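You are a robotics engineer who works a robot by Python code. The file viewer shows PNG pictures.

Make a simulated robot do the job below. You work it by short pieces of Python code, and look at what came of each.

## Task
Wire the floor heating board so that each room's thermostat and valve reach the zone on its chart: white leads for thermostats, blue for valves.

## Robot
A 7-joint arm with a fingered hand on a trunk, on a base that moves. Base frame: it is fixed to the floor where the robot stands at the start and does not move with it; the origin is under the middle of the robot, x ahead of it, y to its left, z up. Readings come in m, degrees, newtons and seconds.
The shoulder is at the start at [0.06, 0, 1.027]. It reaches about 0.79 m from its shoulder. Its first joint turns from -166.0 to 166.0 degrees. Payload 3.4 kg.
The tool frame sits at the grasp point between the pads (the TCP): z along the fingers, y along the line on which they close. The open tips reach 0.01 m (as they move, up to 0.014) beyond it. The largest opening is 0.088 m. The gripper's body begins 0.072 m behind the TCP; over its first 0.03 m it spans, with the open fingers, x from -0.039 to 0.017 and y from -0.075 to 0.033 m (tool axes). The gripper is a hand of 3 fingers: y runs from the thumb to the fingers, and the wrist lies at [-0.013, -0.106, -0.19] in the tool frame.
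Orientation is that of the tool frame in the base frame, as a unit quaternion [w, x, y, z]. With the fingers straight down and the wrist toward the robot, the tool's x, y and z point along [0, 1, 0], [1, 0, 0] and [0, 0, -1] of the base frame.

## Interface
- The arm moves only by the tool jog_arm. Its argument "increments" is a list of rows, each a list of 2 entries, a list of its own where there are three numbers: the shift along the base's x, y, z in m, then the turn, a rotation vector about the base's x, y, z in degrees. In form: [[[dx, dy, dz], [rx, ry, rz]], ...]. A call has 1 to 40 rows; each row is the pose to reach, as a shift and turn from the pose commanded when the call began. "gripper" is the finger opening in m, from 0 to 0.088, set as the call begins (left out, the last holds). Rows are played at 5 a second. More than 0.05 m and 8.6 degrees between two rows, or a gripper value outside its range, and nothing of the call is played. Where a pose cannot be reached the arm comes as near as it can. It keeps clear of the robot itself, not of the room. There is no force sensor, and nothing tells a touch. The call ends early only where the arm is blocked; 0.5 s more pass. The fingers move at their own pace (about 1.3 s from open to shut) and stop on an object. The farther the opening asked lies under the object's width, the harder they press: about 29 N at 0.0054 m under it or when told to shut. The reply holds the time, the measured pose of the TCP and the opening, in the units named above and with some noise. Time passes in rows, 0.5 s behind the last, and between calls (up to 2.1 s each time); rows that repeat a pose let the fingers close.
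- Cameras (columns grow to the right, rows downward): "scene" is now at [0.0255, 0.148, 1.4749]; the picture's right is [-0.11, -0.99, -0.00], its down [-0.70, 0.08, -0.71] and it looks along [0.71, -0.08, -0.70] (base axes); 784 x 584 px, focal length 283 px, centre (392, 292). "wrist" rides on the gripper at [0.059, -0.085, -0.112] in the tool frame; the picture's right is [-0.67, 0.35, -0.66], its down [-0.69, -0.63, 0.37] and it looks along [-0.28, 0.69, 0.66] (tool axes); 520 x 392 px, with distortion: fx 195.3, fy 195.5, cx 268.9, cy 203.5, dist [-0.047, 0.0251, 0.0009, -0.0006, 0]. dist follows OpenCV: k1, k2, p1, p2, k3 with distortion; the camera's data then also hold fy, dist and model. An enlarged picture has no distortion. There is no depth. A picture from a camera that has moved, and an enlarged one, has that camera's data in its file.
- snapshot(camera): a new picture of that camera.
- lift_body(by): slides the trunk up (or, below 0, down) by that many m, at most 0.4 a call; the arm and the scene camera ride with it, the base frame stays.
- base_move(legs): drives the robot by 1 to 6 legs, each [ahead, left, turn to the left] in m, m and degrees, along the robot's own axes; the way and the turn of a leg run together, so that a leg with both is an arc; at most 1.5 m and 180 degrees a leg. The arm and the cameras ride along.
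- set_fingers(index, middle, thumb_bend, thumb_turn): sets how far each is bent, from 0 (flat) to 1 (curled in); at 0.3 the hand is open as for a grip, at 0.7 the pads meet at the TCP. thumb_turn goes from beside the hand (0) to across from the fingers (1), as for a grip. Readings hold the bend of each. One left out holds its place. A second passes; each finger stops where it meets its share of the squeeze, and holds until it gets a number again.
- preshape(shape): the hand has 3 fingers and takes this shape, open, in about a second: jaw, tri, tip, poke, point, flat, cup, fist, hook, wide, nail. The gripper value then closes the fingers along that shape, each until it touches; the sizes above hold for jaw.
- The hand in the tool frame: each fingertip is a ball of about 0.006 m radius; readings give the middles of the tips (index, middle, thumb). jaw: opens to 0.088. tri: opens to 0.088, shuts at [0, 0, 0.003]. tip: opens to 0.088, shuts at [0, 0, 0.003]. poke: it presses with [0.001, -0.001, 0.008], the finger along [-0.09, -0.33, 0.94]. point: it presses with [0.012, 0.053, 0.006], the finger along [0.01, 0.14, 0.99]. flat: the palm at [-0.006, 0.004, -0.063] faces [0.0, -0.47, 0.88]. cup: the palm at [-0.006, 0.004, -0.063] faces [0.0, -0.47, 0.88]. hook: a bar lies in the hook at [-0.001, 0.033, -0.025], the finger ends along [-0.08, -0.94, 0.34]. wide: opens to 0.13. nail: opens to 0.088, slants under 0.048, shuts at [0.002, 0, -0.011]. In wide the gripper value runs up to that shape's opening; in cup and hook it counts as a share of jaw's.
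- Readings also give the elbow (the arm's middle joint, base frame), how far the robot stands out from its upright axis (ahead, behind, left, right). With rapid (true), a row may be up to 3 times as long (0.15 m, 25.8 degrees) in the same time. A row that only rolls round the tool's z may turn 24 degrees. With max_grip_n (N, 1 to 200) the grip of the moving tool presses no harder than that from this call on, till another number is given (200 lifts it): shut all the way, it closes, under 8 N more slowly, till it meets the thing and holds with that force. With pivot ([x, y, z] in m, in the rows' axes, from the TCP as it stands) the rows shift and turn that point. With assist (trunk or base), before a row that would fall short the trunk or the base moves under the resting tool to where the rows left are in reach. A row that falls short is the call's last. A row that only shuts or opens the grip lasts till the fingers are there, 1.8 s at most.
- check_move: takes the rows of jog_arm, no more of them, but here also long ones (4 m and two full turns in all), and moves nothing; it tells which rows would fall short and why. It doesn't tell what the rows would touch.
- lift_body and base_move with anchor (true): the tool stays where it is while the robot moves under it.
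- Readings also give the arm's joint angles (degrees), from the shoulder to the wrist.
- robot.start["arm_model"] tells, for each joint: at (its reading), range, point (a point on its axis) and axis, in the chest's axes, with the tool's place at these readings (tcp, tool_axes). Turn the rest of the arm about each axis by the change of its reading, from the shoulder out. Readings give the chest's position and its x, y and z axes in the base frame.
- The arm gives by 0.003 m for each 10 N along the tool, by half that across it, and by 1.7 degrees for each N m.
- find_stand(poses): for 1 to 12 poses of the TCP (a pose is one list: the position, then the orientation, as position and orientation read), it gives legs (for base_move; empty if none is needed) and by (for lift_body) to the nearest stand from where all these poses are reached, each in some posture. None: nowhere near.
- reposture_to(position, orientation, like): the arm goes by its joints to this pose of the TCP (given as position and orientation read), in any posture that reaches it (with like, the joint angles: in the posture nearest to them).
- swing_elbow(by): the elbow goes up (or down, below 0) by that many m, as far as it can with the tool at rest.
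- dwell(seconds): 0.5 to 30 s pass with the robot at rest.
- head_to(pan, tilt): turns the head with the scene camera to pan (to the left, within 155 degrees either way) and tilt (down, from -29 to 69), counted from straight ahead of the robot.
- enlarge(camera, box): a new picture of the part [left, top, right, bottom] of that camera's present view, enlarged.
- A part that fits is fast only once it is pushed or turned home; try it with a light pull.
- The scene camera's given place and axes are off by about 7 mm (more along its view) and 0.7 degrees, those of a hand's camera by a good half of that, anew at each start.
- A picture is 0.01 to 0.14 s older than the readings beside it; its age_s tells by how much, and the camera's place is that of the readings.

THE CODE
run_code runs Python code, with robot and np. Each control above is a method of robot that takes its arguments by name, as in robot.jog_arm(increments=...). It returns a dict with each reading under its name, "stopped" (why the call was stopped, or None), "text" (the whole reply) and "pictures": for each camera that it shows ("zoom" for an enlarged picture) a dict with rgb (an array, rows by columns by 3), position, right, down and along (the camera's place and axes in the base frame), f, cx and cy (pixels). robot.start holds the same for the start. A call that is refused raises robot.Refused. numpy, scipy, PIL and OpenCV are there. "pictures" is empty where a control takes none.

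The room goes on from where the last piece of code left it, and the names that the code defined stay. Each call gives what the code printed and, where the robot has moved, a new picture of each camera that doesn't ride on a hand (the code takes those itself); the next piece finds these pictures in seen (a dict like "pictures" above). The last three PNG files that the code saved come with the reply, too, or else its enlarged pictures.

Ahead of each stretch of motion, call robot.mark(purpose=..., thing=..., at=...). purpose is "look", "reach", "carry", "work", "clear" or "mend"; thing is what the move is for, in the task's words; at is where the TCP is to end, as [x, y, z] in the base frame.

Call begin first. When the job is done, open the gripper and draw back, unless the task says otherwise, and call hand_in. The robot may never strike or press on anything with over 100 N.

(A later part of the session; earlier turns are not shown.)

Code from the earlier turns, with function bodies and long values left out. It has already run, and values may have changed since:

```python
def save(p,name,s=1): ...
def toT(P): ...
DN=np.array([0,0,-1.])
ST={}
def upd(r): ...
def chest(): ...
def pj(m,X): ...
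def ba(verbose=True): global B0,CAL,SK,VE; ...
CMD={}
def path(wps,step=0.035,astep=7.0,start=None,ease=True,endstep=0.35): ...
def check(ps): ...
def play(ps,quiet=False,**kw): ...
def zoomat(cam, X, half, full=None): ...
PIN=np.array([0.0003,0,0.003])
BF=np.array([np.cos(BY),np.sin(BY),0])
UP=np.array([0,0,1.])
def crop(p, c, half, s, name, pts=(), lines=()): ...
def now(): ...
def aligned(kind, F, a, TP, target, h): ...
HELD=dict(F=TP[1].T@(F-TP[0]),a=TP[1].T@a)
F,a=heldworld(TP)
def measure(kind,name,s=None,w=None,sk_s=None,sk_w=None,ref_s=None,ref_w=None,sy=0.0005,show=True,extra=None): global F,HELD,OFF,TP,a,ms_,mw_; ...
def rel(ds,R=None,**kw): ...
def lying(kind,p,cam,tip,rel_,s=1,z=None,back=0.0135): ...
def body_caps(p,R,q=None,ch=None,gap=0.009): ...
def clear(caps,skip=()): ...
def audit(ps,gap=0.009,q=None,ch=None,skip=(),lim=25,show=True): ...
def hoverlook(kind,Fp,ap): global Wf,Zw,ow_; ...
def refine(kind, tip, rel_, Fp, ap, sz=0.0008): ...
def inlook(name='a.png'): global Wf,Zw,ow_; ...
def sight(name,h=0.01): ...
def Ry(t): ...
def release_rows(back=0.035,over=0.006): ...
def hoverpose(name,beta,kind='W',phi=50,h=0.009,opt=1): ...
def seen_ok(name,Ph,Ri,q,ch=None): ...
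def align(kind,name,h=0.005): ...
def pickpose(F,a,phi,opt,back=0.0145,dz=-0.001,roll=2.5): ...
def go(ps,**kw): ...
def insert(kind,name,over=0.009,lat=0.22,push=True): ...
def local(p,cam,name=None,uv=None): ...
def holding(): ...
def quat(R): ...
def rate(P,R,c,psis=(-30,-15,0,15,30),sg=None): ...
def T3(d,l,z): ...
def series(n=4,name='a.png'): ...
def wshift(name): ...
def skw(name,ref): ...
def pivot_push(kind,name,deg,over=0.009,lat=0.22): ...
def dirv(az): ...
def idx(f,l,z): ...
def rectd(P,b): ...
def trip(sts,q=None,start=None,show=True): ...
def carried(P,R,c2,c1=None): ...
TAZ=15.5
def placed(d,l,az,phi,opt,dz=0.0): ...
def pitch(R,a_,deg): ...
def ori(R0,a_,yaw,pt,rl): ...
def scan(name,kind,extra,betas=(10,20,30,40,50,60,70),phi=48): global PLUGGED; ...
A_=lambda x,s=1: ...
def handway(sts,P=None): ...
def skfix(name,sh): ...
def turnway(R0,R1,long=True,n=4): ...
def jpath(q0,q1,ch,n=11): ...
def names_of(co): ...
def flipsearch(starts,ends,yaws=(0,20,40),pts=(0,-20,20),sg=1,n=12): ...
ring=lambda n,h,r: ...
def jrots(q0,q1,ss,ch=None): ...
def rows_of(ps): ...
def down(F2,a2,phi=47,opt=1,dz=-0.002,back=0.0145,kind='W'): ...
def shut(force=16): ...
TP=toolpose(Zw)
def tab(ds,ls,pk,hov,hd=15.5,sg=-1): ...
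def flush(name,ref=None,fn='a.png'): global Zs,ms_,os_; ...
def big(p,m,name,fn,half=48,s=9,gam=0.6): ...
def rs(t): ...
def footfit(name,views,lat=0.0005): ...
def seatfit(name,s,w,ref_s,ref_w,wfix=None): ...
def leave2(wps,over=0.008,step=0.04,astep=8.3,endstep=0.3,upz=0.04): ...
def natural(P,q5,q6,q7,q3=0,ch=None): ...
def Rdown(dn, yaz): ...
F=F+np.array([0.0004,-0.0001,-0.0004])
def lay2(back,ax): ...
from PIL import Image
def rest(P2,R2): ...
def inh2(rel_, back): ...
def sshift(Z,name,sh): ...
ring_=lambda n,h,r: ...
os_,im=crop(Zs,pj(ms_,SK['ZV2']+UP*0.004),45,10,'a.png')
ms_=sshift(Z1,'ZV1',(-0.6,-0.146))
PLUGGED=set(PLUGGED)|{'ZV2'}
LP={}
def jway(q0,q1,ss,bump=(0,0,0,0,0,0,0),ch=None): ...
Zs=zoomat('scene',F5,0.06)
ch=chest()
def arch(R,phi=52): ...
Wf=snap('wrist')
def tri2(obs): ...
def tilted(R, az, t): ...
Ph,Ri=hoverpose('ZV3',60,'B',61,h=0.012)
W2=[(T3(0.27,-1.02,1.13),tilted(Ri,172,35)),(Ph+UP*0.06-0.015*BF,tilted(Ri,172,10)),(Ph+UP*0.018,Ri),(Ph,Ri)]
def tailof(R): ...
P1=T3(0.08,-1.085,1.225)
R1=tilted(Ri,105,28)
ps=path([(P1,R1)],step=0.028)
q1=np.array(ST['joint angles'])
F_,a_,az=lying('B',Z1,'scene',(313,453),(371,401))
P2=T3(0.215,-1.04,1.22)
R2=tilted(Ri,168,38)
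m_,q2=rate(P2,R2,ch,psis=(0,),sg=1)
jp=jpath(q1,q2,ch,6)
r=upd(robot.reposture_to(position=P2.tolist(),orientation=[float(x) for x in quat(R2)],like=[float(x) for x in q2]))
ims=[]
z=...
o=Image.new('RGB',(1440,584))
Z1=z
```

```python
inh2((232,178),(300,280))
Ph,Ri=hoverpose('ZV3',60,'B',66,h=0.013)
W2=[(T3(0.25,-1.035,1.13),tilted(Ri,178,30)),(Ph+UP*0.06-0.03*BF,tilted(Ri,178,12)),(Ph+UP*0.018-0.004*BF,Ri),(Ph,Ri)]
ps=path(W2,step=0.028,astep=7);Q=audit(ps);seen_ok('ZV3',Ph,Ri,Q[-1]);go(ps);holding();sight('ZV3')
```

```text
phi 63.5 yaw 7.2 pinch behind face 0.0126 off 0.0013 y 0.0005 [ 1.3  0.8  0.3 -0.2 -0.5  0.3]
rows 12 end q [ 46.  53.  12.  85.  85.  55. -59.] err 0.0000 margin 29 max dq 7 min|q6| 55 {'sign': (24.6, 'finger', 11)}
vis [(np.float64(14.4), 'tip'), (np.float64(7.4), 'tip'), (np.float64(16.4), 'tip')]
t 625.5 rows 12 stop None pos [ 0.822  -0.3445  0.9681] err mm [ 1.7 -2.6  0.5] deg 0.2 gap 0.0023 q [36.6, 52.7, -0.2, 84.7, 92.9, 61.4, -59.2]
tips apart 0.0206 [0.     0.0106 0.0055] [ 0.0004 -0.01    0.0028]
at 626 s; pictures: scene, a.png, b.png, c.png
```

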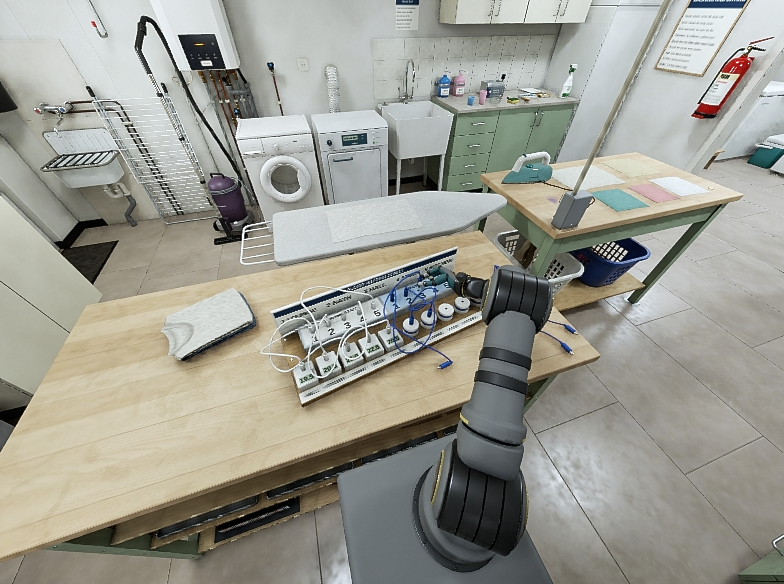

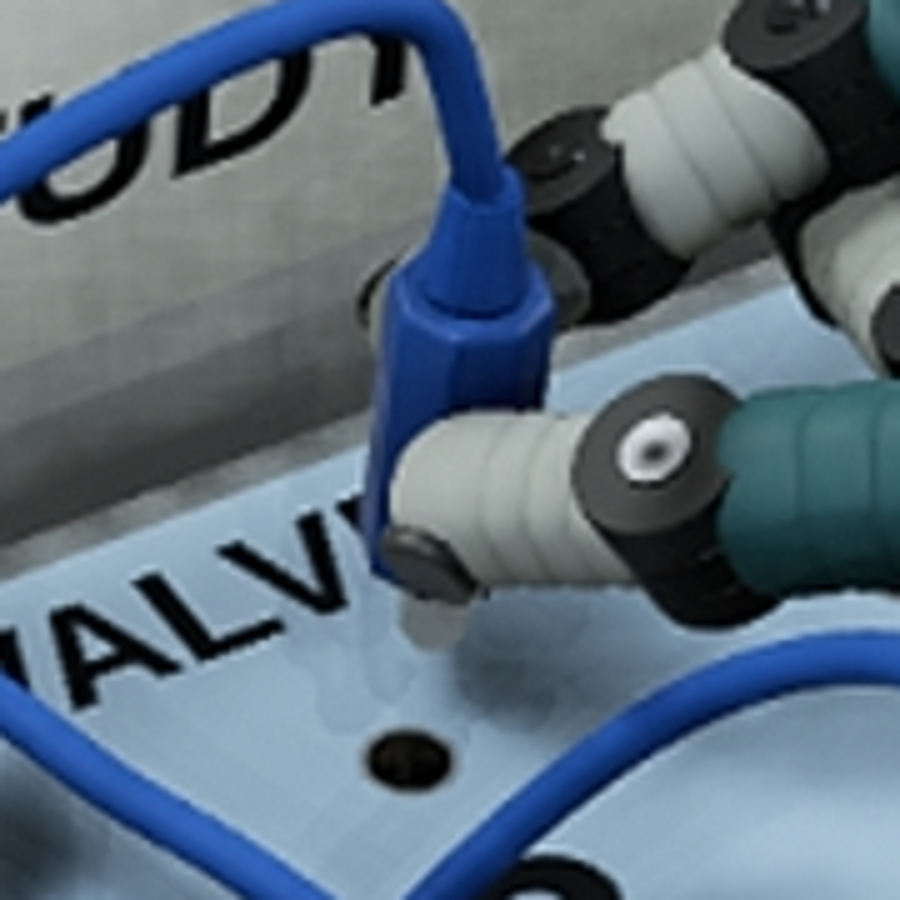

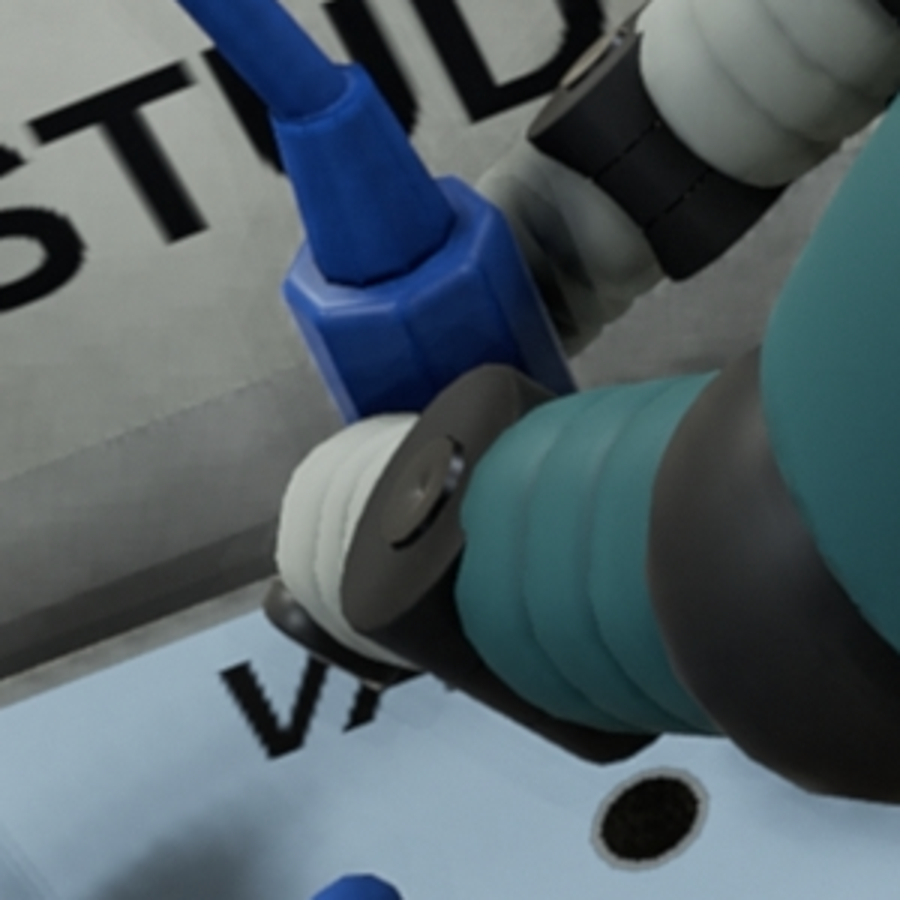

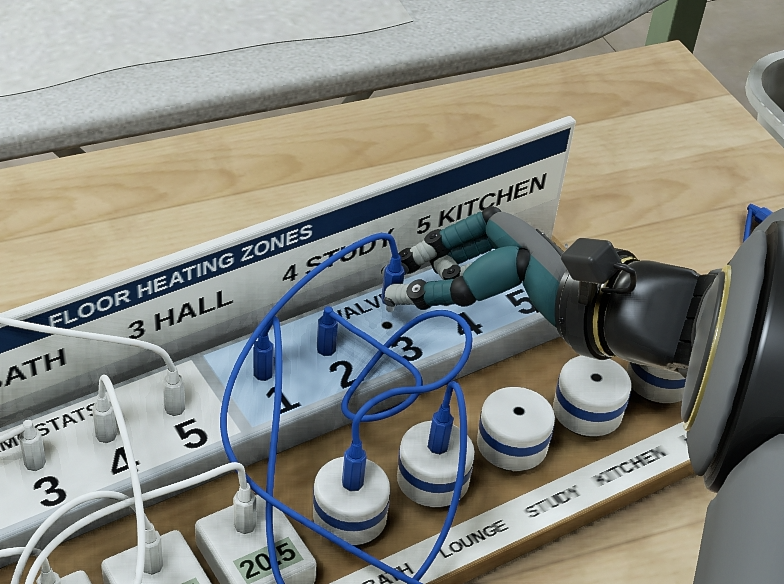

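```python
measure('B','ZV3',s=dict(tip=(434,615),rel=(487,184),back=(474,288)),w=dict(rel=(318,97),back=(388,240)),sk_w=(651,818),sk_s=(409,760),sy=0.0012)
print(HELD)
Pa,Ra=aligned('B',F,a,TP,SK['ZV3'],0.004);print({k:v for k,v in clear(body_caps(Pa,Ra)).items() if v[0]<30},{k:v for k,v in clear(body_caps(Pa-UP*0.0175,Ra)).items() if v[0]<30})
```

```text
scene socket shift mm [-0.8725 -0.1658]
wrist socket shift mm [-0.0698  0.4144]
res [ 0.1 -0.2 -0.1 -0.1 -0.  -0.1  0.3 -0.3 -0.3  0.5  0.1  0.1 -0.4] sd mm [0.34 0.17 0.24]
axis in tool [-0.9043 -0.0529  0.4236] phi 64.9 pinch behind face 0.0146 outward -0.0004
pin end - socket mm [ 0.2363 -0.8155 12.3783] axis [-0.0539  0.0252 -0.9982]
{'F': array([-0.0132,  0.0001,  0.01  ]), 'a': array([-0.9043, -0.0529,  0.4236])}
{'ctl': (19.2, 'mid'), 'sign': (26.4, 'finger'), 'valves': (20.0, 'flange')} {'ctl': (1.7, 'mid'), 'sign': (26.4, 'finger'), 'valves': (2.5, 'flange')}
at 626 s; pictures: c.png
```

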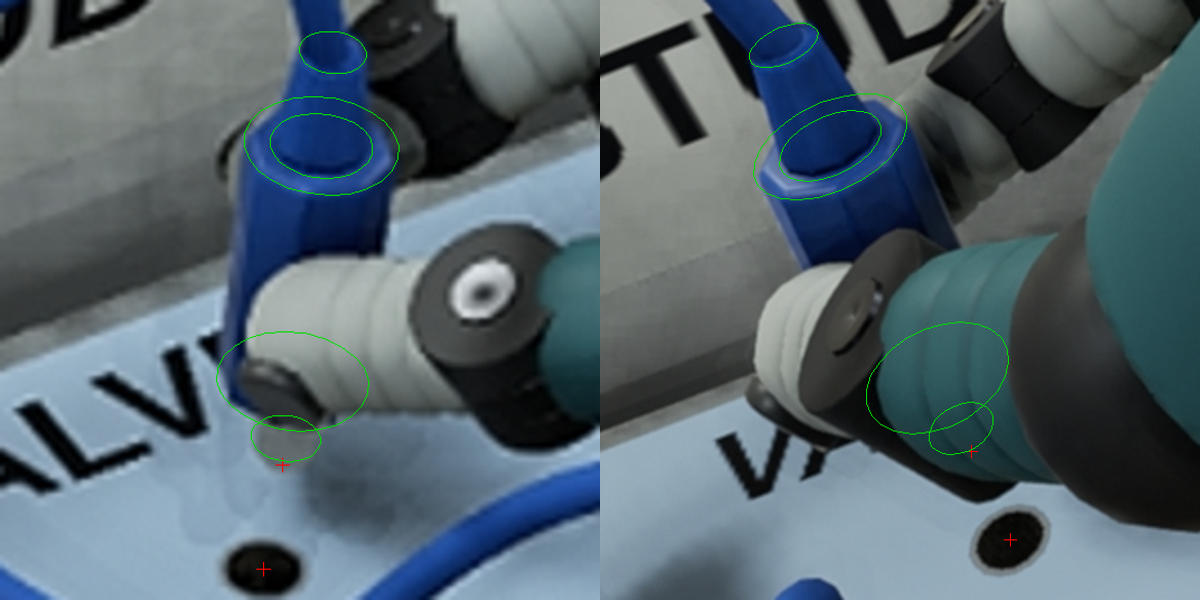

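```python
robot.mark(purpose='work',thing='blue hall valve lead into zone 3 valve socket',at=(CMD['p']-UP*0.022).tolist())
align('B','ZV3',0.004);print(skfix('ZV3',(-0.07,0.41)))
```

```text
t 626.6 rows 2 stop None pos [ 0.8186 -0.3404  0.9596] err mm [-0.   0.1  0.3] deg 0.1 gap 0.003 q [37.0, 53.2, 0.7, 86.3, 95.4, 60.9, -65.8]
(np.float64(592.0846065340786), np.float64(778.6267809522822))
at 627 s; pictures: scene, a.png, b.png
```

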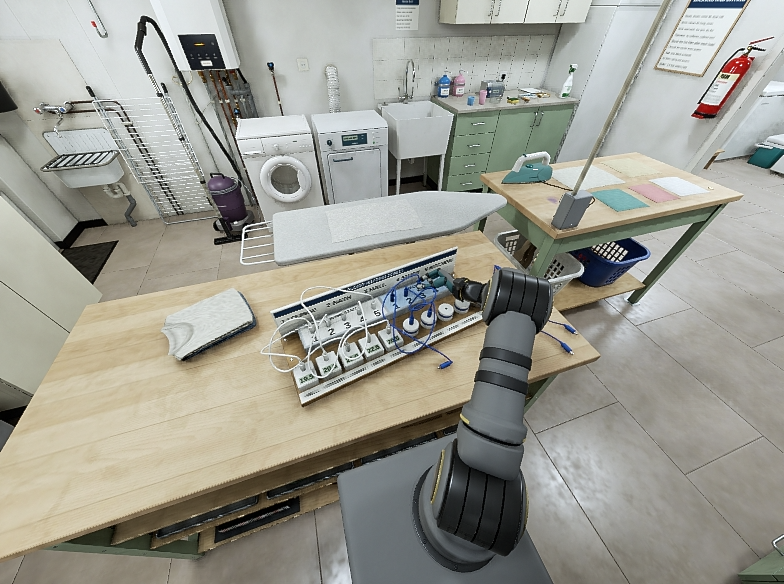

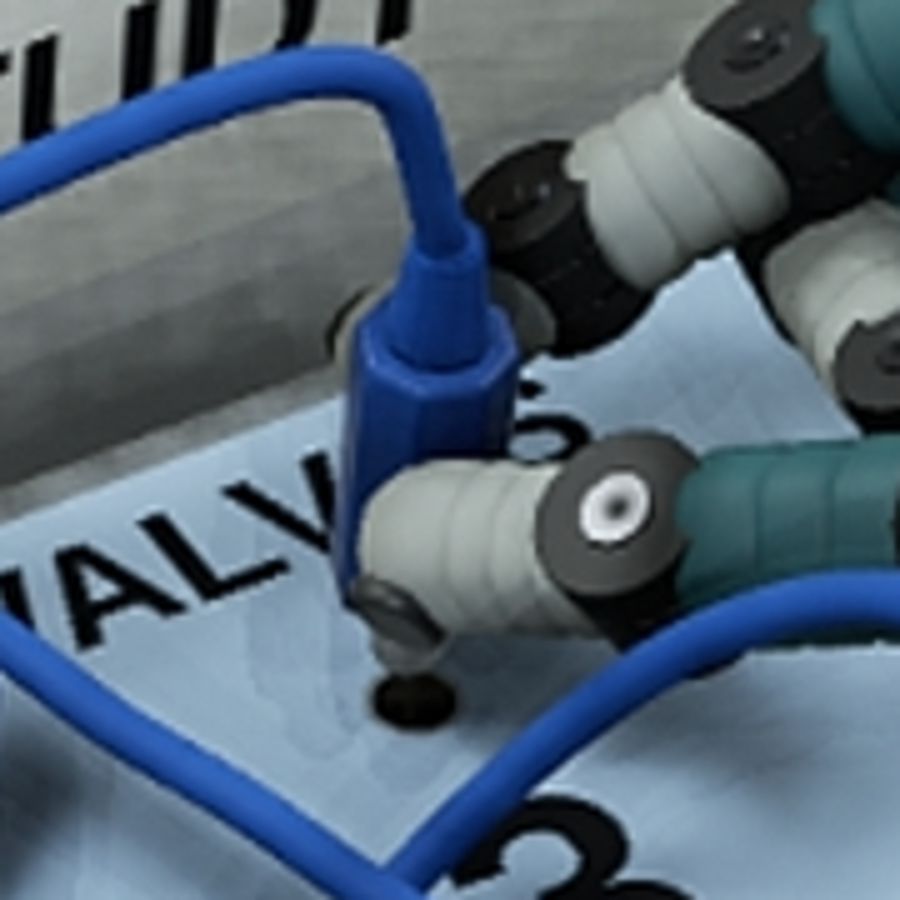

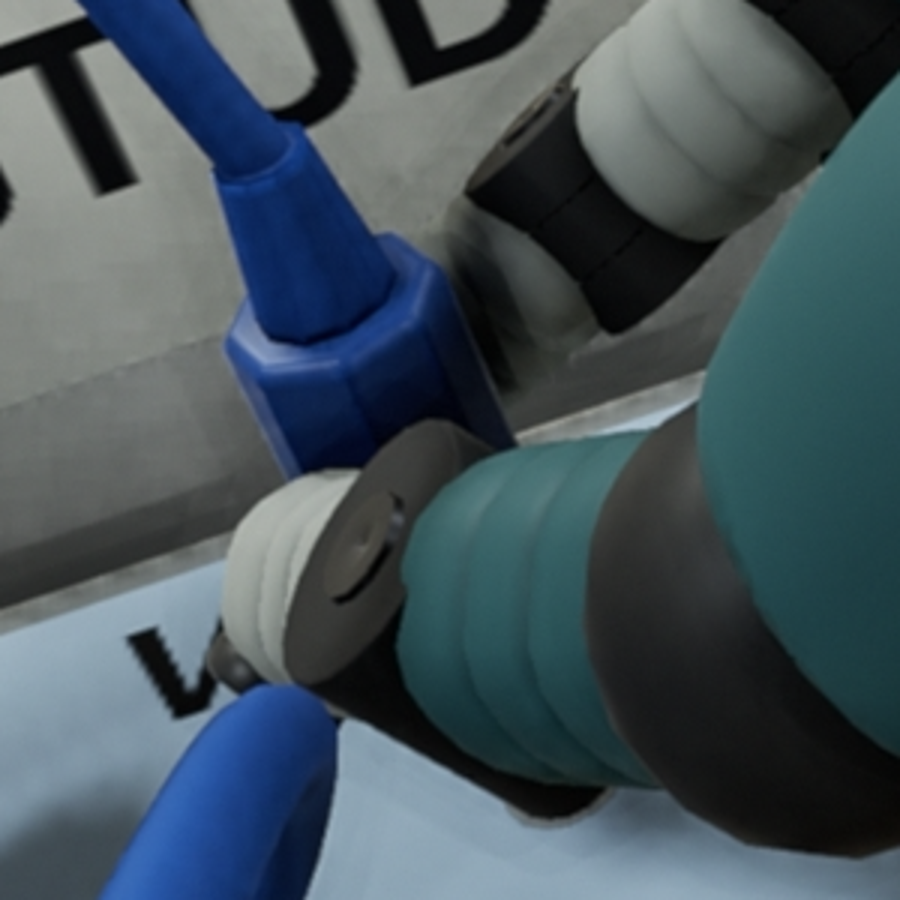

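```python
measure('B','ZV3',s=dict(tip=(408,640),rel=(449,243),back=(437,342)),w=dict(rel=(259,155),back=(328,297)),sk_w=(567,775),sk_s=(414,701),sy=0.0012)
print(HELD)
```

```text
scene socket shift mm [-0.8827 -0.1585]
wrist socket shift mm [-1.6297  0.1845]
res [-0.   0.  -0.2 -0.1  0.4 -0.8  0.1  0.2 -0.3  0.4  0.4  0.1 -0.3] sd mm [0.32 0.17 0.24]
axis in tool [-0.904  -0.0381  0.4258] phi 64.8 pinch behind face 0.0145 outward -0.0005
pin end - socket mm [-0.0744  0.9614  3.8166] axis [ 0.0189 -0.0014 -0.9998]
{'F': array([-0.0135,  0.0007,  0.0104]), 'a': array([-0.904 , -0.0381,  0.4258])}
at 627 s; pictures: c.png
```

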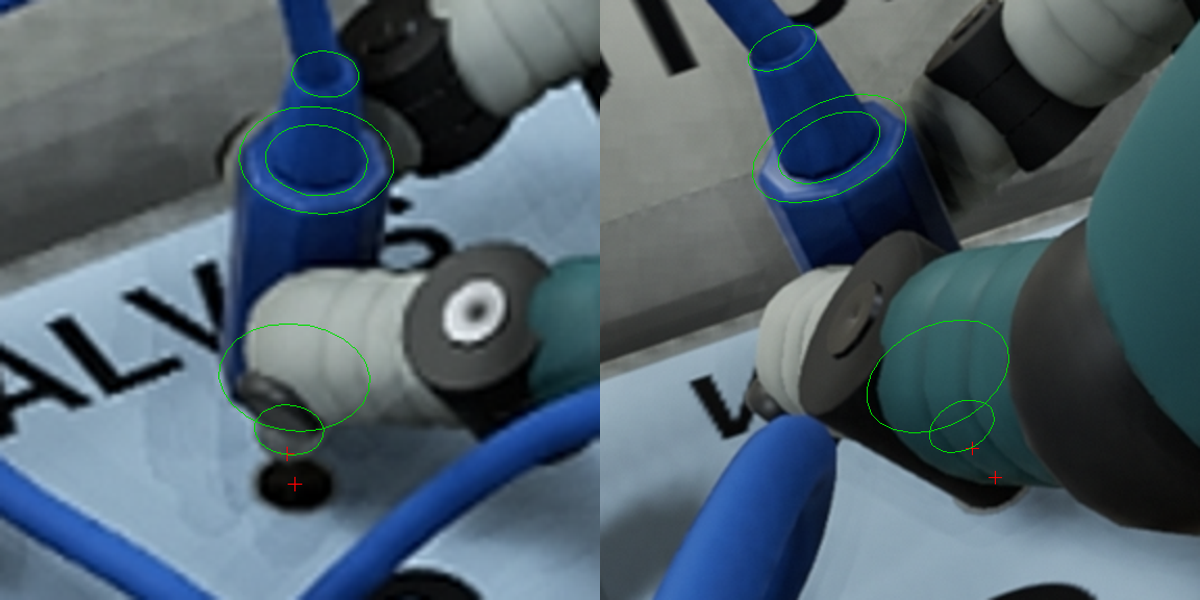

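```python
def pushhome(dphi=0,over=0.009,lat=0.1,rest=0.0045):
    p0,R0=CMD['p'].copy(),CMD['R'].copy();G=p0+R0@PIN;zh=R0[:,2]*[1,1,0];zh/=np.linalg.norm(zh);ps=[]
    for dz,k,o in((0.0015,0.4,0),(0.003,0.8,0),(rest,1,0),(rest+over*0.4,1,0.4),(rest+over*0.75,1,0.75),(rest+over,1,1),(rest+over,1,1)):
        R=R0@Ry(-np.radians(dphi*k));ps.append((G-UP*dz+zh*lat*over*o-R@PIN,R))
    pb=np.array(ST['position'])
    if dphi: play(ps[:2]);ps=ps[2:]
    r=play(ps,gripper=0.0,max_grip_n=200);print('pushed: moved',(np.array(r['position'])-pb)*1000);holding()
def footview(name,sh,fn='a.png',ref=None):
    global ms_,os_,Zs
    Zs=zoomat('scene',SK[name]+UP*0.02,0.07);ms_=sshift(Zs,name,sh) if ref is None else local(Zs,'scene',ref)
    os_=crop(Zs,pj(ms_,SK[name]+UP*0.015),75,6,fn,lines=[ring_(name,0,0.0065),ring_(name,0.0263,0.0043)])[0]
if insert('B','ZV3',push=False):
    pushhome(7,over=0.0095)
footview('ZV3',(-0.88,-0.16),'b.png');inlook('a.png');save(zoomat('scene',T3(0.2,-1.0,0.93),0.24),'c.png')
```

```text
t 628.2 rows 5 stop None pos [ 0.8187 -0.3409  0.9521] err mm [-0.   0.5  1.6] deg 0.1 gap 0.0025 q [37.1, 54.5, 0.9, 85.7, 95.7, 61.0, -66.5]
entered: moved [ 0.1 -0.5 -7.5] asked [ 0.0744 -0.9614 -8.8166]
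t 629.2 rows 2 stop None pos [ 0.8162 -0.3406  0.9508] err mm [-2.5  0.7  3. ] deg 0.7 gap 0.0017 q [35.5, 51.8, -0.3, 87.5, 94.5, 57.5, -67.8]
t 630.4 rows 5 stop None pos [ 0.8191 -0.3403  0.944 ] err mm [0.3 0.1 7.2] deg 0.5 gap 0.0008 q [35.0, 52.2, -0.5, 87.4, 94.8, 56.1, -68.9]
pushed: moved [ 0.4  0.6 -8.1]
tips apart 0.0183 [0.0005 0.0089 0.0043] [ 0.0008 -0.0094  0.0018]
at 630 s; pictures: scene, b.png, a.png, c.png
```

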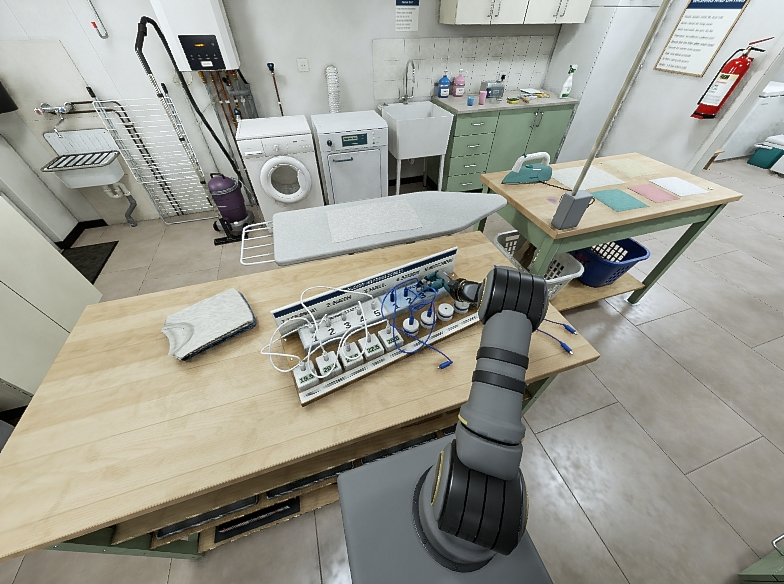

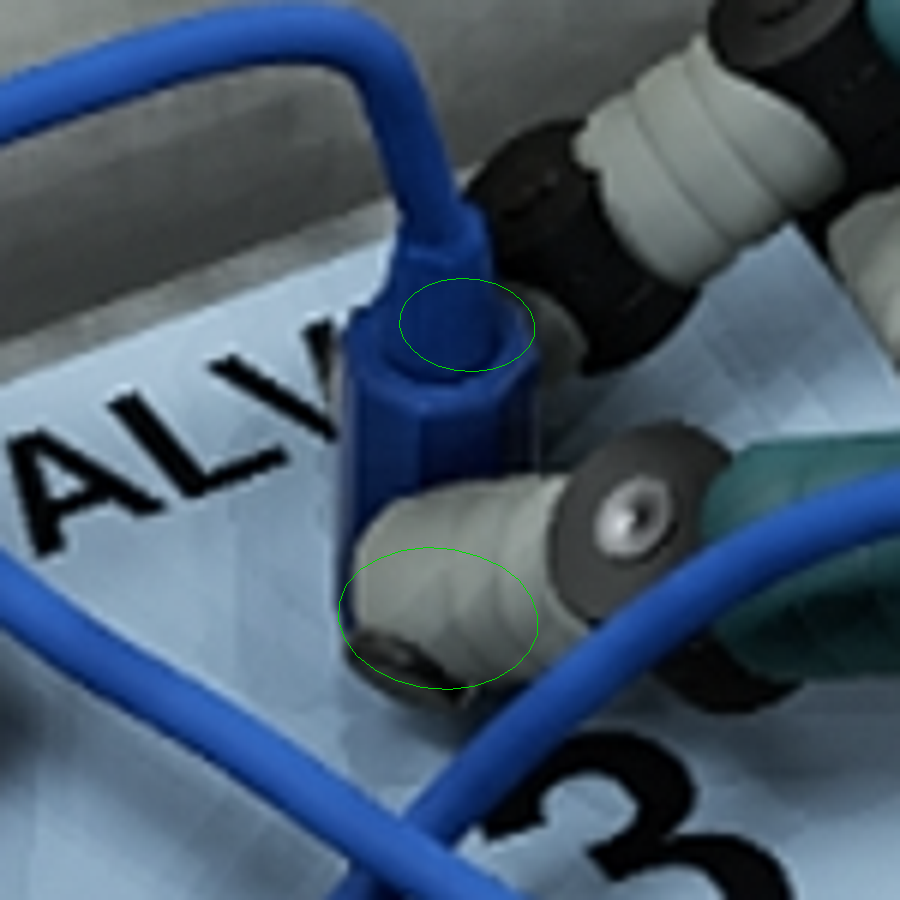

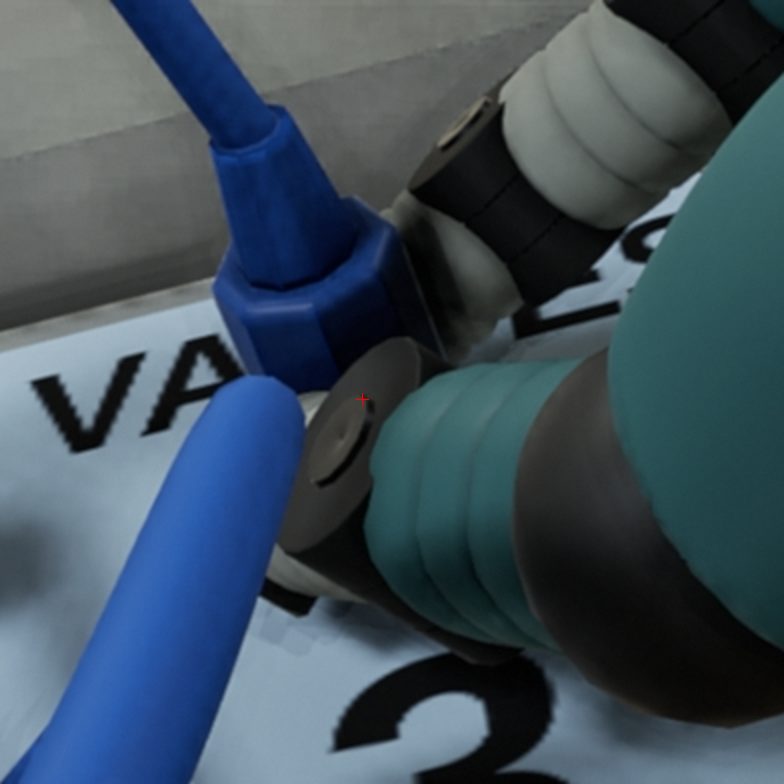

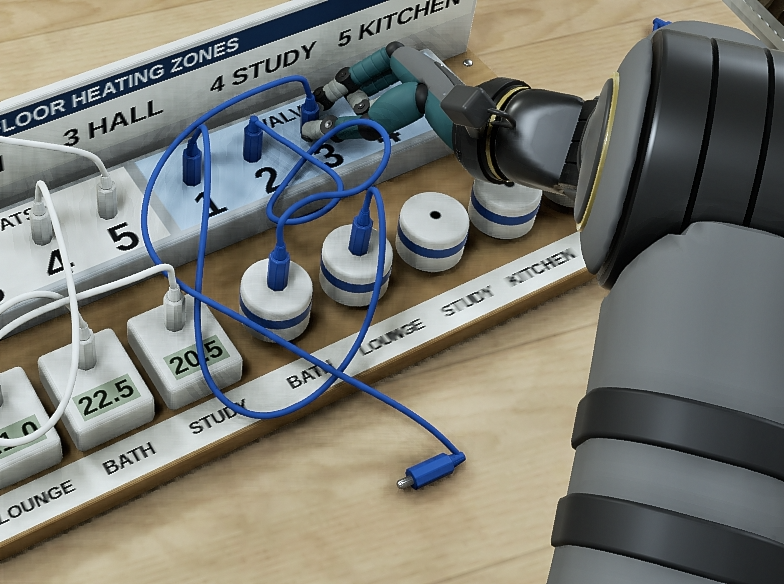

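```python
PLUGGED=set(PLUGGED)|{'ZV3'};old=set(PLUGGED);ch=chest()
Zs=zoomat('scene',LP['B4f'][0],0.07);save(Zs,'a.png')
Fp,ap=LP['B4f'];Pp,Rp=pickpose(Fp,ap,43,1,back=0.0155)
print({k:v for k,v in clear(body_caps(Pp,Rp,gap=0.022)).items() if v[0]<40})
m_,qP=rate(Pp+UP*0.03,Rp,ch,psis=(0,),sg=1);print(m_,np.round(qP))
pre,bk=release_rows(over=0.008);up=(bk[0]+UP*0.025,bk[1])
qb=audit(pre+path([bk,up],start=pre[-1]),gap=0.022,skip=('ZV3',))[-1]
W=jway(qb,qP,[0.2,0.4,0.6,0.8],bump=(0,-24,0,0,0,0,0))
print([(np.round(toT(p),2).tolist(),round(float(p[2]),2)) for p,R in W])
ps=pre+path([bk,up]+W+[(Pp+UP*0.03,Rp)],step=0.04,astep=8.3,start=pre[-1],endstep=0.3)
Q=audit(ps,gap=0.022,skip=('ZV3',),lim=45);print(np.round(Q[::3]));print(check(ps))
print([min(v[0] for k,v in clear(body_caps(p,R,gap=0.022)).items()) for p,R in ps])
```

```text
{'board': (36.8, 'cam'), 'table': (-1.2, 'tip')}
54.96096453537411 [ 44.  53.   0.  81. -74.  60.  67.]
rows 7 end q [ 42.  47.   3.  87.  86.  56. -61.] err 0.0000 margin 58 max dq 2 min|q6| 55 {'ctl': (4.5, 'tip', 0), 'sign': (21.7, 'finger', 0), 'valves': (15.9, 'flange', 0)}
[([0.28, -1.05], 1.04), ([0.22, -1.1], 1.05), ([0.15, -1.18], 1.03), ([0.09, -1.27], 0.98)]
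rows 22 end q [  9.  69. -55.  81. -14.  39.  39.] err 0.0000 margin 49 max dq 11 min|q6| 39 {'board': (36.8, 'tip', 0), 'ctl': (4.5, 'tip', 0), 'sign': (21.7, 'finger', 0), 'valves': (15.9, 'flange', 0), 'table': (28.8, 'tip', 21), 'plugZV2': (27.6, 'tip', 0)}
[[ 36.  52.   0.  88.  94.  55. -69.]
 [ 39.  51.   2.  87.  90.  56. -67.]
 [ 37.  39.  -3.  87.  72.  57. -48.]
 [ 30.  29. -15.  86.  44.  60. -25.]
 [ 22.  27. -26.  84.  22.  60.  -7.]
 [ 16.  34. -37.  84.   4.  56.   8.]
 [ 11.  51. -48.  83.  -8.  47.  24.]
 [  9.  69. -55.  81. -14.  39.  39.]]
every row is in reach
fingertips at the last pose, as now bent (base frame): [[0.632, -0.74, 0.915], [0.656, -0.713, 0.956], [0.625, -0.724, 0.915]]
[2.9, 2.9, 3.1, 7.6, 20.6, 35.0, 56.0, 77.3, 84.8, 96.2, 97.6, 96.4, 96.6, 101.0, 109.5, 121.6, 109.5, 93.9, 76.3, 56.6, 40.4, 28.8]
at 630 s; pictures: scene, a.png
```

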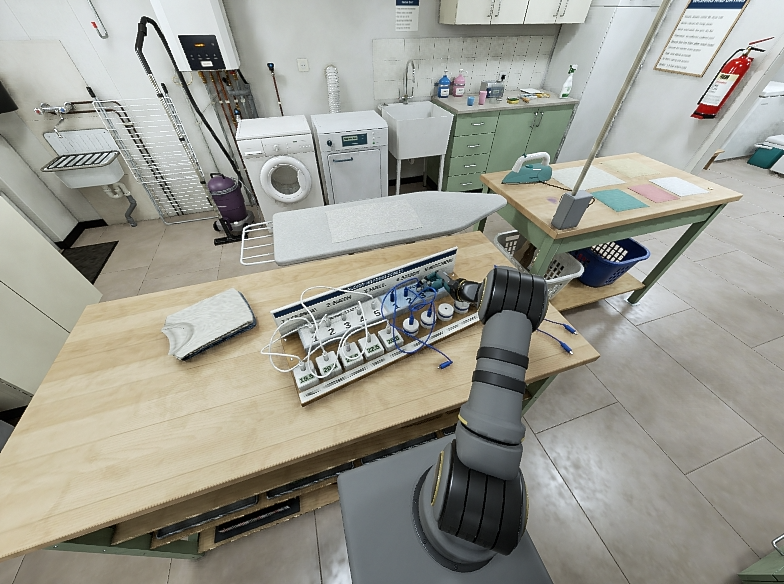

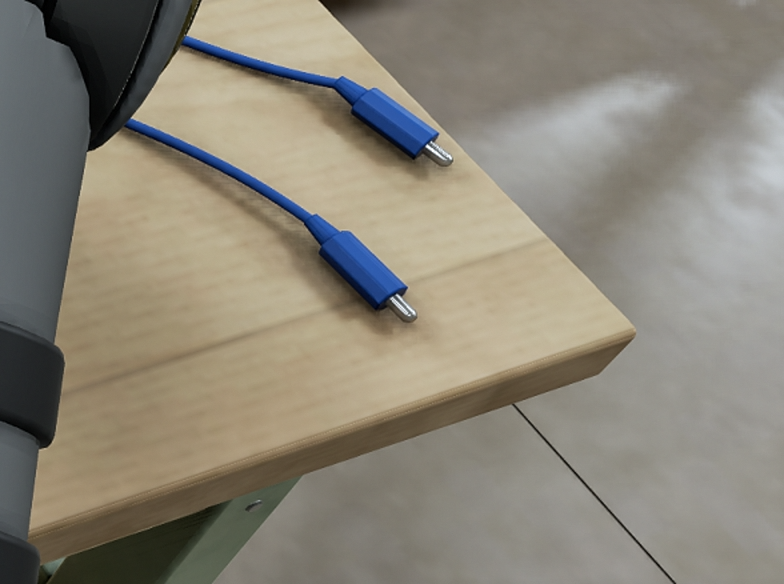

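```python
Fp,ap,az=lying('B',Zs,'scene',(409,314),(312,220));print(Fp-LP['B4f'][0])
Pp,Rp=pickpose(Fp,ap,43,1,back=0.0155)
ps=pre+path([bk,up]+W+[(Pp+UP*0.03,Rp)],step=0.04,astep=8.3,start=pre[-1],endstep=0.3)
robot.mark(purpose='clear',thing='blue hall valve lead in zone 3',at=up[0].tolist())
robot.mark(purpose='reach',thing='blue lead for the study valve, front plug',at=Pp.tolist())
go(ps,gripper=0.022)
footview('ZV3',(-0.88,-0.16),'b.png');save(zoomat('scene',T3(0.2,-1.0,0.93),0.24),'c.png');hoverlook('B',Fp,ap)
```

```text
len 0.0422 (model 0.0425) az -158.2 face [ 0.6136 -0.7394  0.886 ] table [ 0.0364 -1.3328]
[-0.0013  0.0004  0.    ]
t 635.3 rows 22 stop None pos [ 0.6278 -0.7334  0.9178] err mm [-2.  -0.6  0.5] deg 0.2 gap 0.0215 q [9.3, 75.1, -60.2, 73.5, -2.4, 47.6, 34.8]
at 635 s; pictures: scene, b.png, c.png, a.png
```

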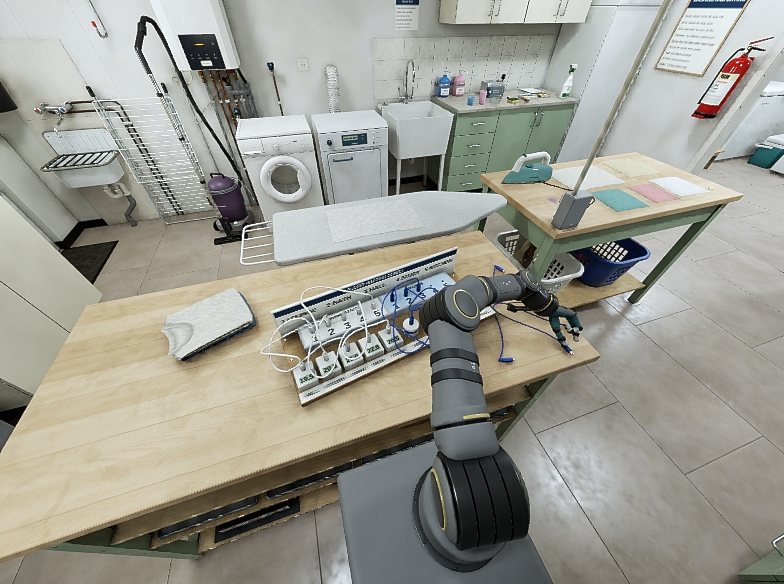

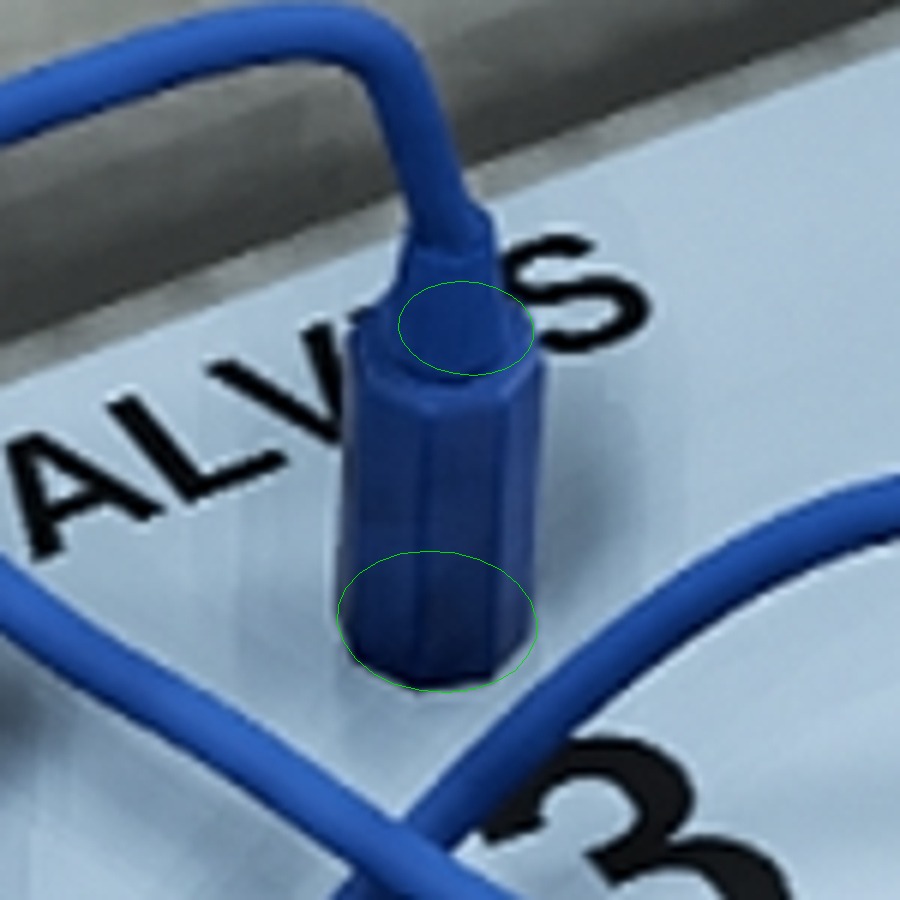

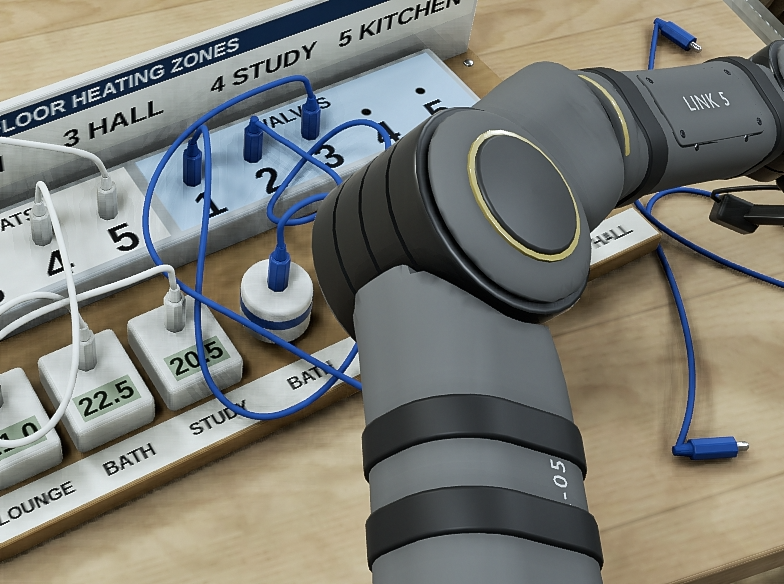

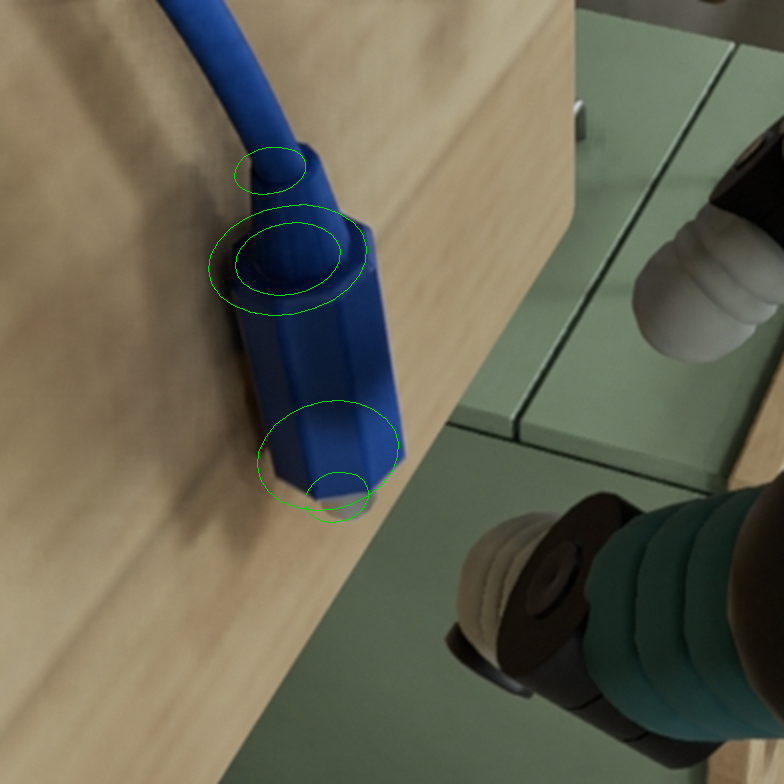

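```python
F2,a2=refine('B',(346,490),(283,164),Fp,ap)
Pp,Rp=pickpose(F2,a2,42,1,back=0.0155,dz=-0.002)
qg=audit(path([(Pp+UP*0.014,Rp),(Pp,Rp),(Pp+UP*0.02,Rp)],step=0.015),gap=0.022)[-1]
Ph,Ri=hoverpose('ZV4',58,'B',52,h=0.013)
PA=T3(0.24,-1.27,1.34)
for q5,q6,q7 in((0,50,0),(20,50,-20),(40,55,-35),(60,60,-50)):
    R_,q_,c_=natural(PA,q5,q6,q7);print(np.round(q_),'%.6f'%c_,tailof(R_),'down in tool',np.round(R_.T@DN,2))
RA,qA,_=natural(PA,30,50,-30);Rs=jrots(qg,qA,[0.12,0.5])
W=[(T3(0.055,-1.32,0.98),Rs[0]),(T3(0.14,-1.3,1.16),Rs[1]),(PA,RA),(T3(0.2,-1.17,1.335),tilted(Ri,140,35)),(T3(0.175,-1.09,1.25),tilted(Ri,172,38)),(T3(0.245,-1.075,1.13),tilted(Ri,178,28))]
ps=path(W,step=0.035,astep=7.5,start=(Pp+UP*0.02,Rp));Q=audit(ps,q=qg)
for (p,R),q in list(zip(ps,Q))[::2]: print(np.round(toT(p),2),round(p[2],2),tailof(R),np.round(q))
```

```text
shift mm [ 0.2887 -1.0403  0.4335] daz -0.1 res [ 0.1  0.2 -0.3 -0.2  0.2 -0.9  0.5 -0.1]
rows 5 end q [ 11.  76. -57.  72.  -7.  48.  38.] err 0.0000 margin 40 max dq 2 min|q6| 48 {'table': (1.1, 'tip', 2)}
[45. 24.  0. 45.  0. 50.  0.] 0.000000 (57, 64) down in tool [ 0.   -0.4   0.92]
[ 50.  25.   0.  46.  20.  50. -20.] 0.000000 (70, 63) down in tool [-0.02 -0.43  0.9 ]
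[ 55.  28.   0.  43.  40.  55. -35.] 0.000000 (82, 59) down in tool [-0.11 -0.48  0.87]
[ 60.  32.   0.  43.  60.  60. -50.] 0.000000 (98, 58) down in tool [-0.18 -0.58  0.8 ]
rows 31 end q [ 64.  26.  14. 105.  94.  71. -79.] err 0.0000 margin 30 max dq 12 min|q6| 48 {}
[ 0.05 -1.33] 0.92 (7, 108) [ 11.  70. -56.  74.  -7.  48.  35.]
[ 0.06 -1.32] 0.99 (10, 100) [ 13.  55. -53.  78.  -6.  49.  23.]
[ 0.08 -1.31] 1.05 (16, 90) [ 16.  42. -50.  77.  -2.  52.  12.]
[ 0.11 -1.31] 1.11 (22, 80) [ 23.  37. -43.  67.   5.  60.   3.]
[ 0.14 -1.3 ] 1.17 (28, 70) [ 32.  36. -36.  52.  15.  69.  -4.]
[ 0.17 -1.29] 1.23 (40, 65) [ 34.  33. -33.  47.  20.  66.  -9.]
[ 0.21 -1.29] 1.29 (53, 63) [ 39.  34. -27.  36.  27.  67. -14.]
[ 0.23 -1.28] 1.33 (68, 62) [ 42.  32. -21.  35.  35.  60. -23.]
[ 0.24 -1.26] 1.34 (82, 59) [ 47.  26. -13.  47.  47.  56. -36.]
[ 0.23 -1.23] 1.34 (95, 50) [ 54.  24.  -7.  53.  60.  63. -43.]
[ 0.21 -1.19] 1.34 (113, 42) [ 61.  21.  -2.  62.  72.  72. -49.]
[ 0.19 -1.15] 1.32 (133, 37) [ 66.  15.   2.  78.  83.  79. -55.]
[ 0.18 -1.1 ] 1.28 (148, 36) [ 68.   9.   5. 100.  92.  82. -67.]
[ 0.18 -1.08] 1.22 (156, 34) [ 68.  12.   8. 111.  95.  82. -75.]
[ 0.22 -1.07] 1.16 (157, 29) [ 65.  19.  11. 109.  94.  75. -78.]
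[ 0.24 -1.08] 1.13 (157, 26) [ 64.  26.  14. 105.  94.  71. -79.]
at 635 s; pictures: none, as the robot has not moved
```

```python
now();go(path([(Pp+UP*0.014,Rp),(Pp,Rp)],step=0.015,endstep=0.25))
r=rel([(0,0,0)]*3,gripper=0.0,max_grip_n=14);inlook('a.png')
if holding():
    robot.mark(purpose='carry',thing='blue lead for the study valve, to zone 4',at=Ph.tolist())
    rel([(0,0,0.003),(0,0,0.01),(0,0,0.02)]);inlook('b.png');holding()
```

```text
t 636.5 rows 4 stop None pos [ 0.6323 -0.7328  0.8885] err mm [2.2 1.  1.8] deg 0.3 gap 0.0215 q [10.7, 79.8, -59.0, 70.0, -2.2, 48.1, 37.3]
t 638.0 rows 3 stop None pos [ 0.6323 -0.7333  0.8885] err mm [2.2 0.5 1.8] deg 0.5 gap 0.0051 q [10.5, 80.0, -59.2, 70.2, -2.3, 47.9, 37.6]
tips apart 0.0181 [0.0011 0.0075 0.0036] [-0.003  -0.0106  0.002 ]
t 639.2 rows 3 stop None pos [ 0.6309 -0.733   0.9072] err mm [0.8 0.8 0.5] deg 0.3 gap 0.0051 q [10.0, 77.2, -59.7, 71.5, -2.7, 48.3, 35.8]
tips apart 0.0196 [0.0011 0.0075 0.0036] [-0.0031 -0.0121  0.0036]
at 640 s; pictures: scene, a.png, b.png
```

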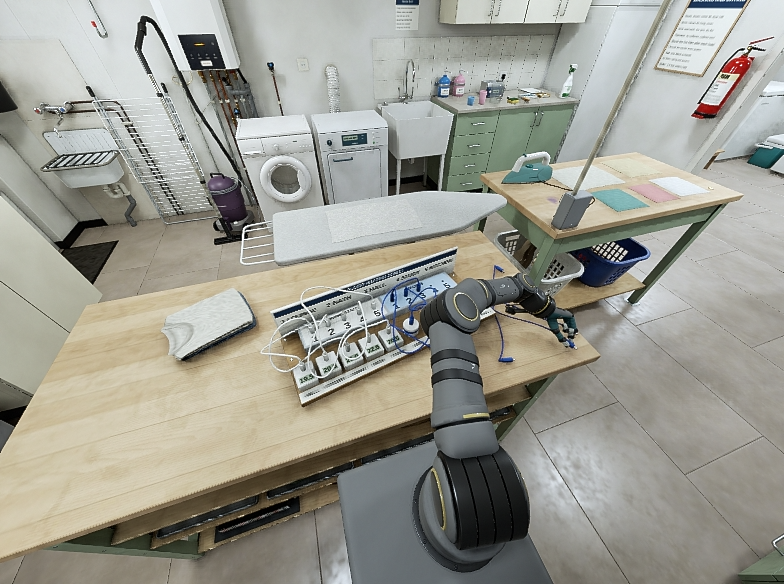

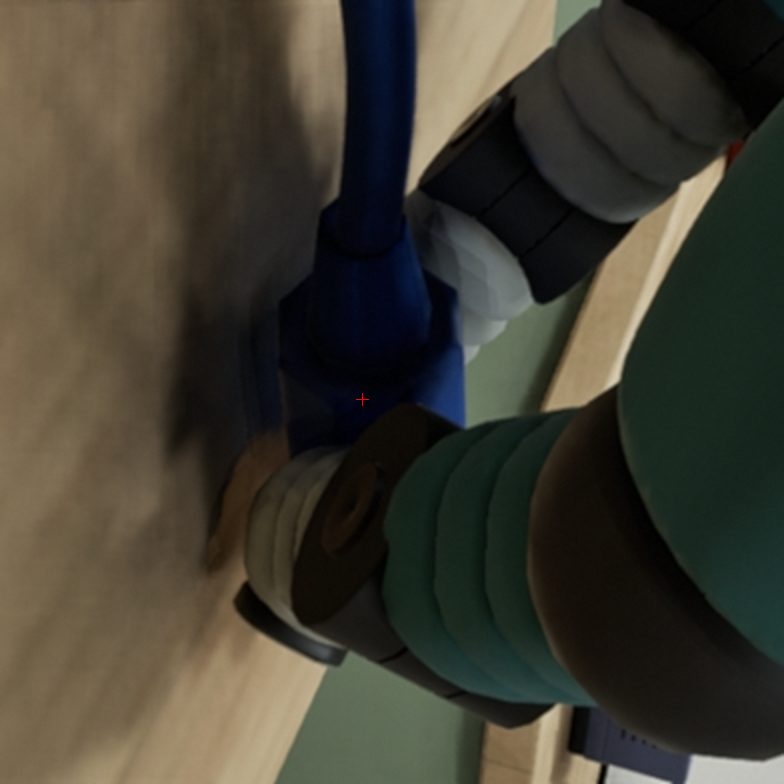

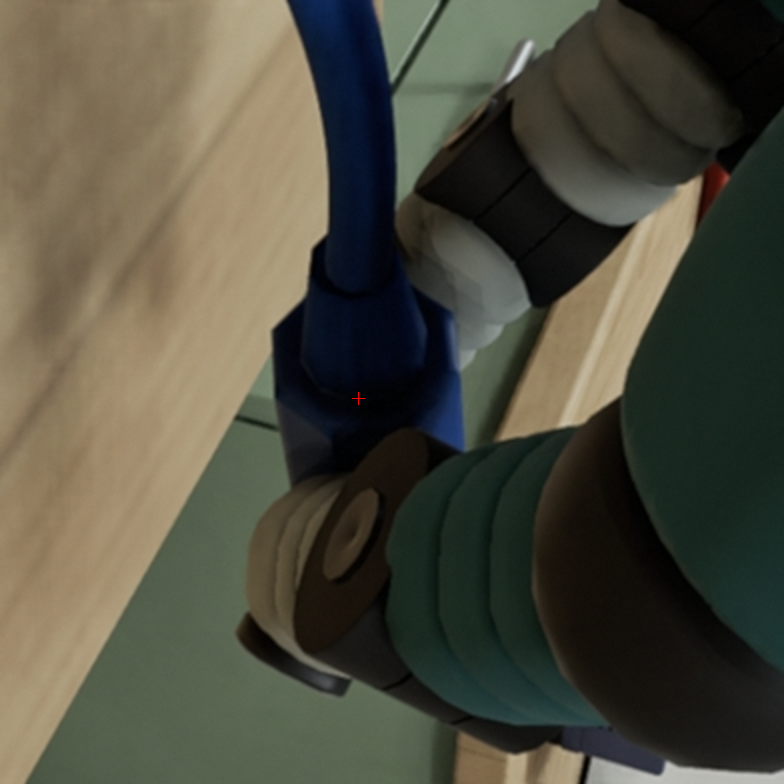

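```python
inh2((353,266),(365,352));series(4,'b.png');inlook('a.png');r=upd(robot.snapshot(camera='wrist'));print(r.get('fingertips'));save(zoomat('scene',CMD['p'],0.05),'c.png')
```

```text
phi 41.8 yaw 9.6 pinch behind face 0.0143 off 0.0012 y 0.0002 [ 1.2  0.4  0.2 -0.  -0.4  0.1]
None
at 640 s; pictures: b.png, a.png, c.png
```

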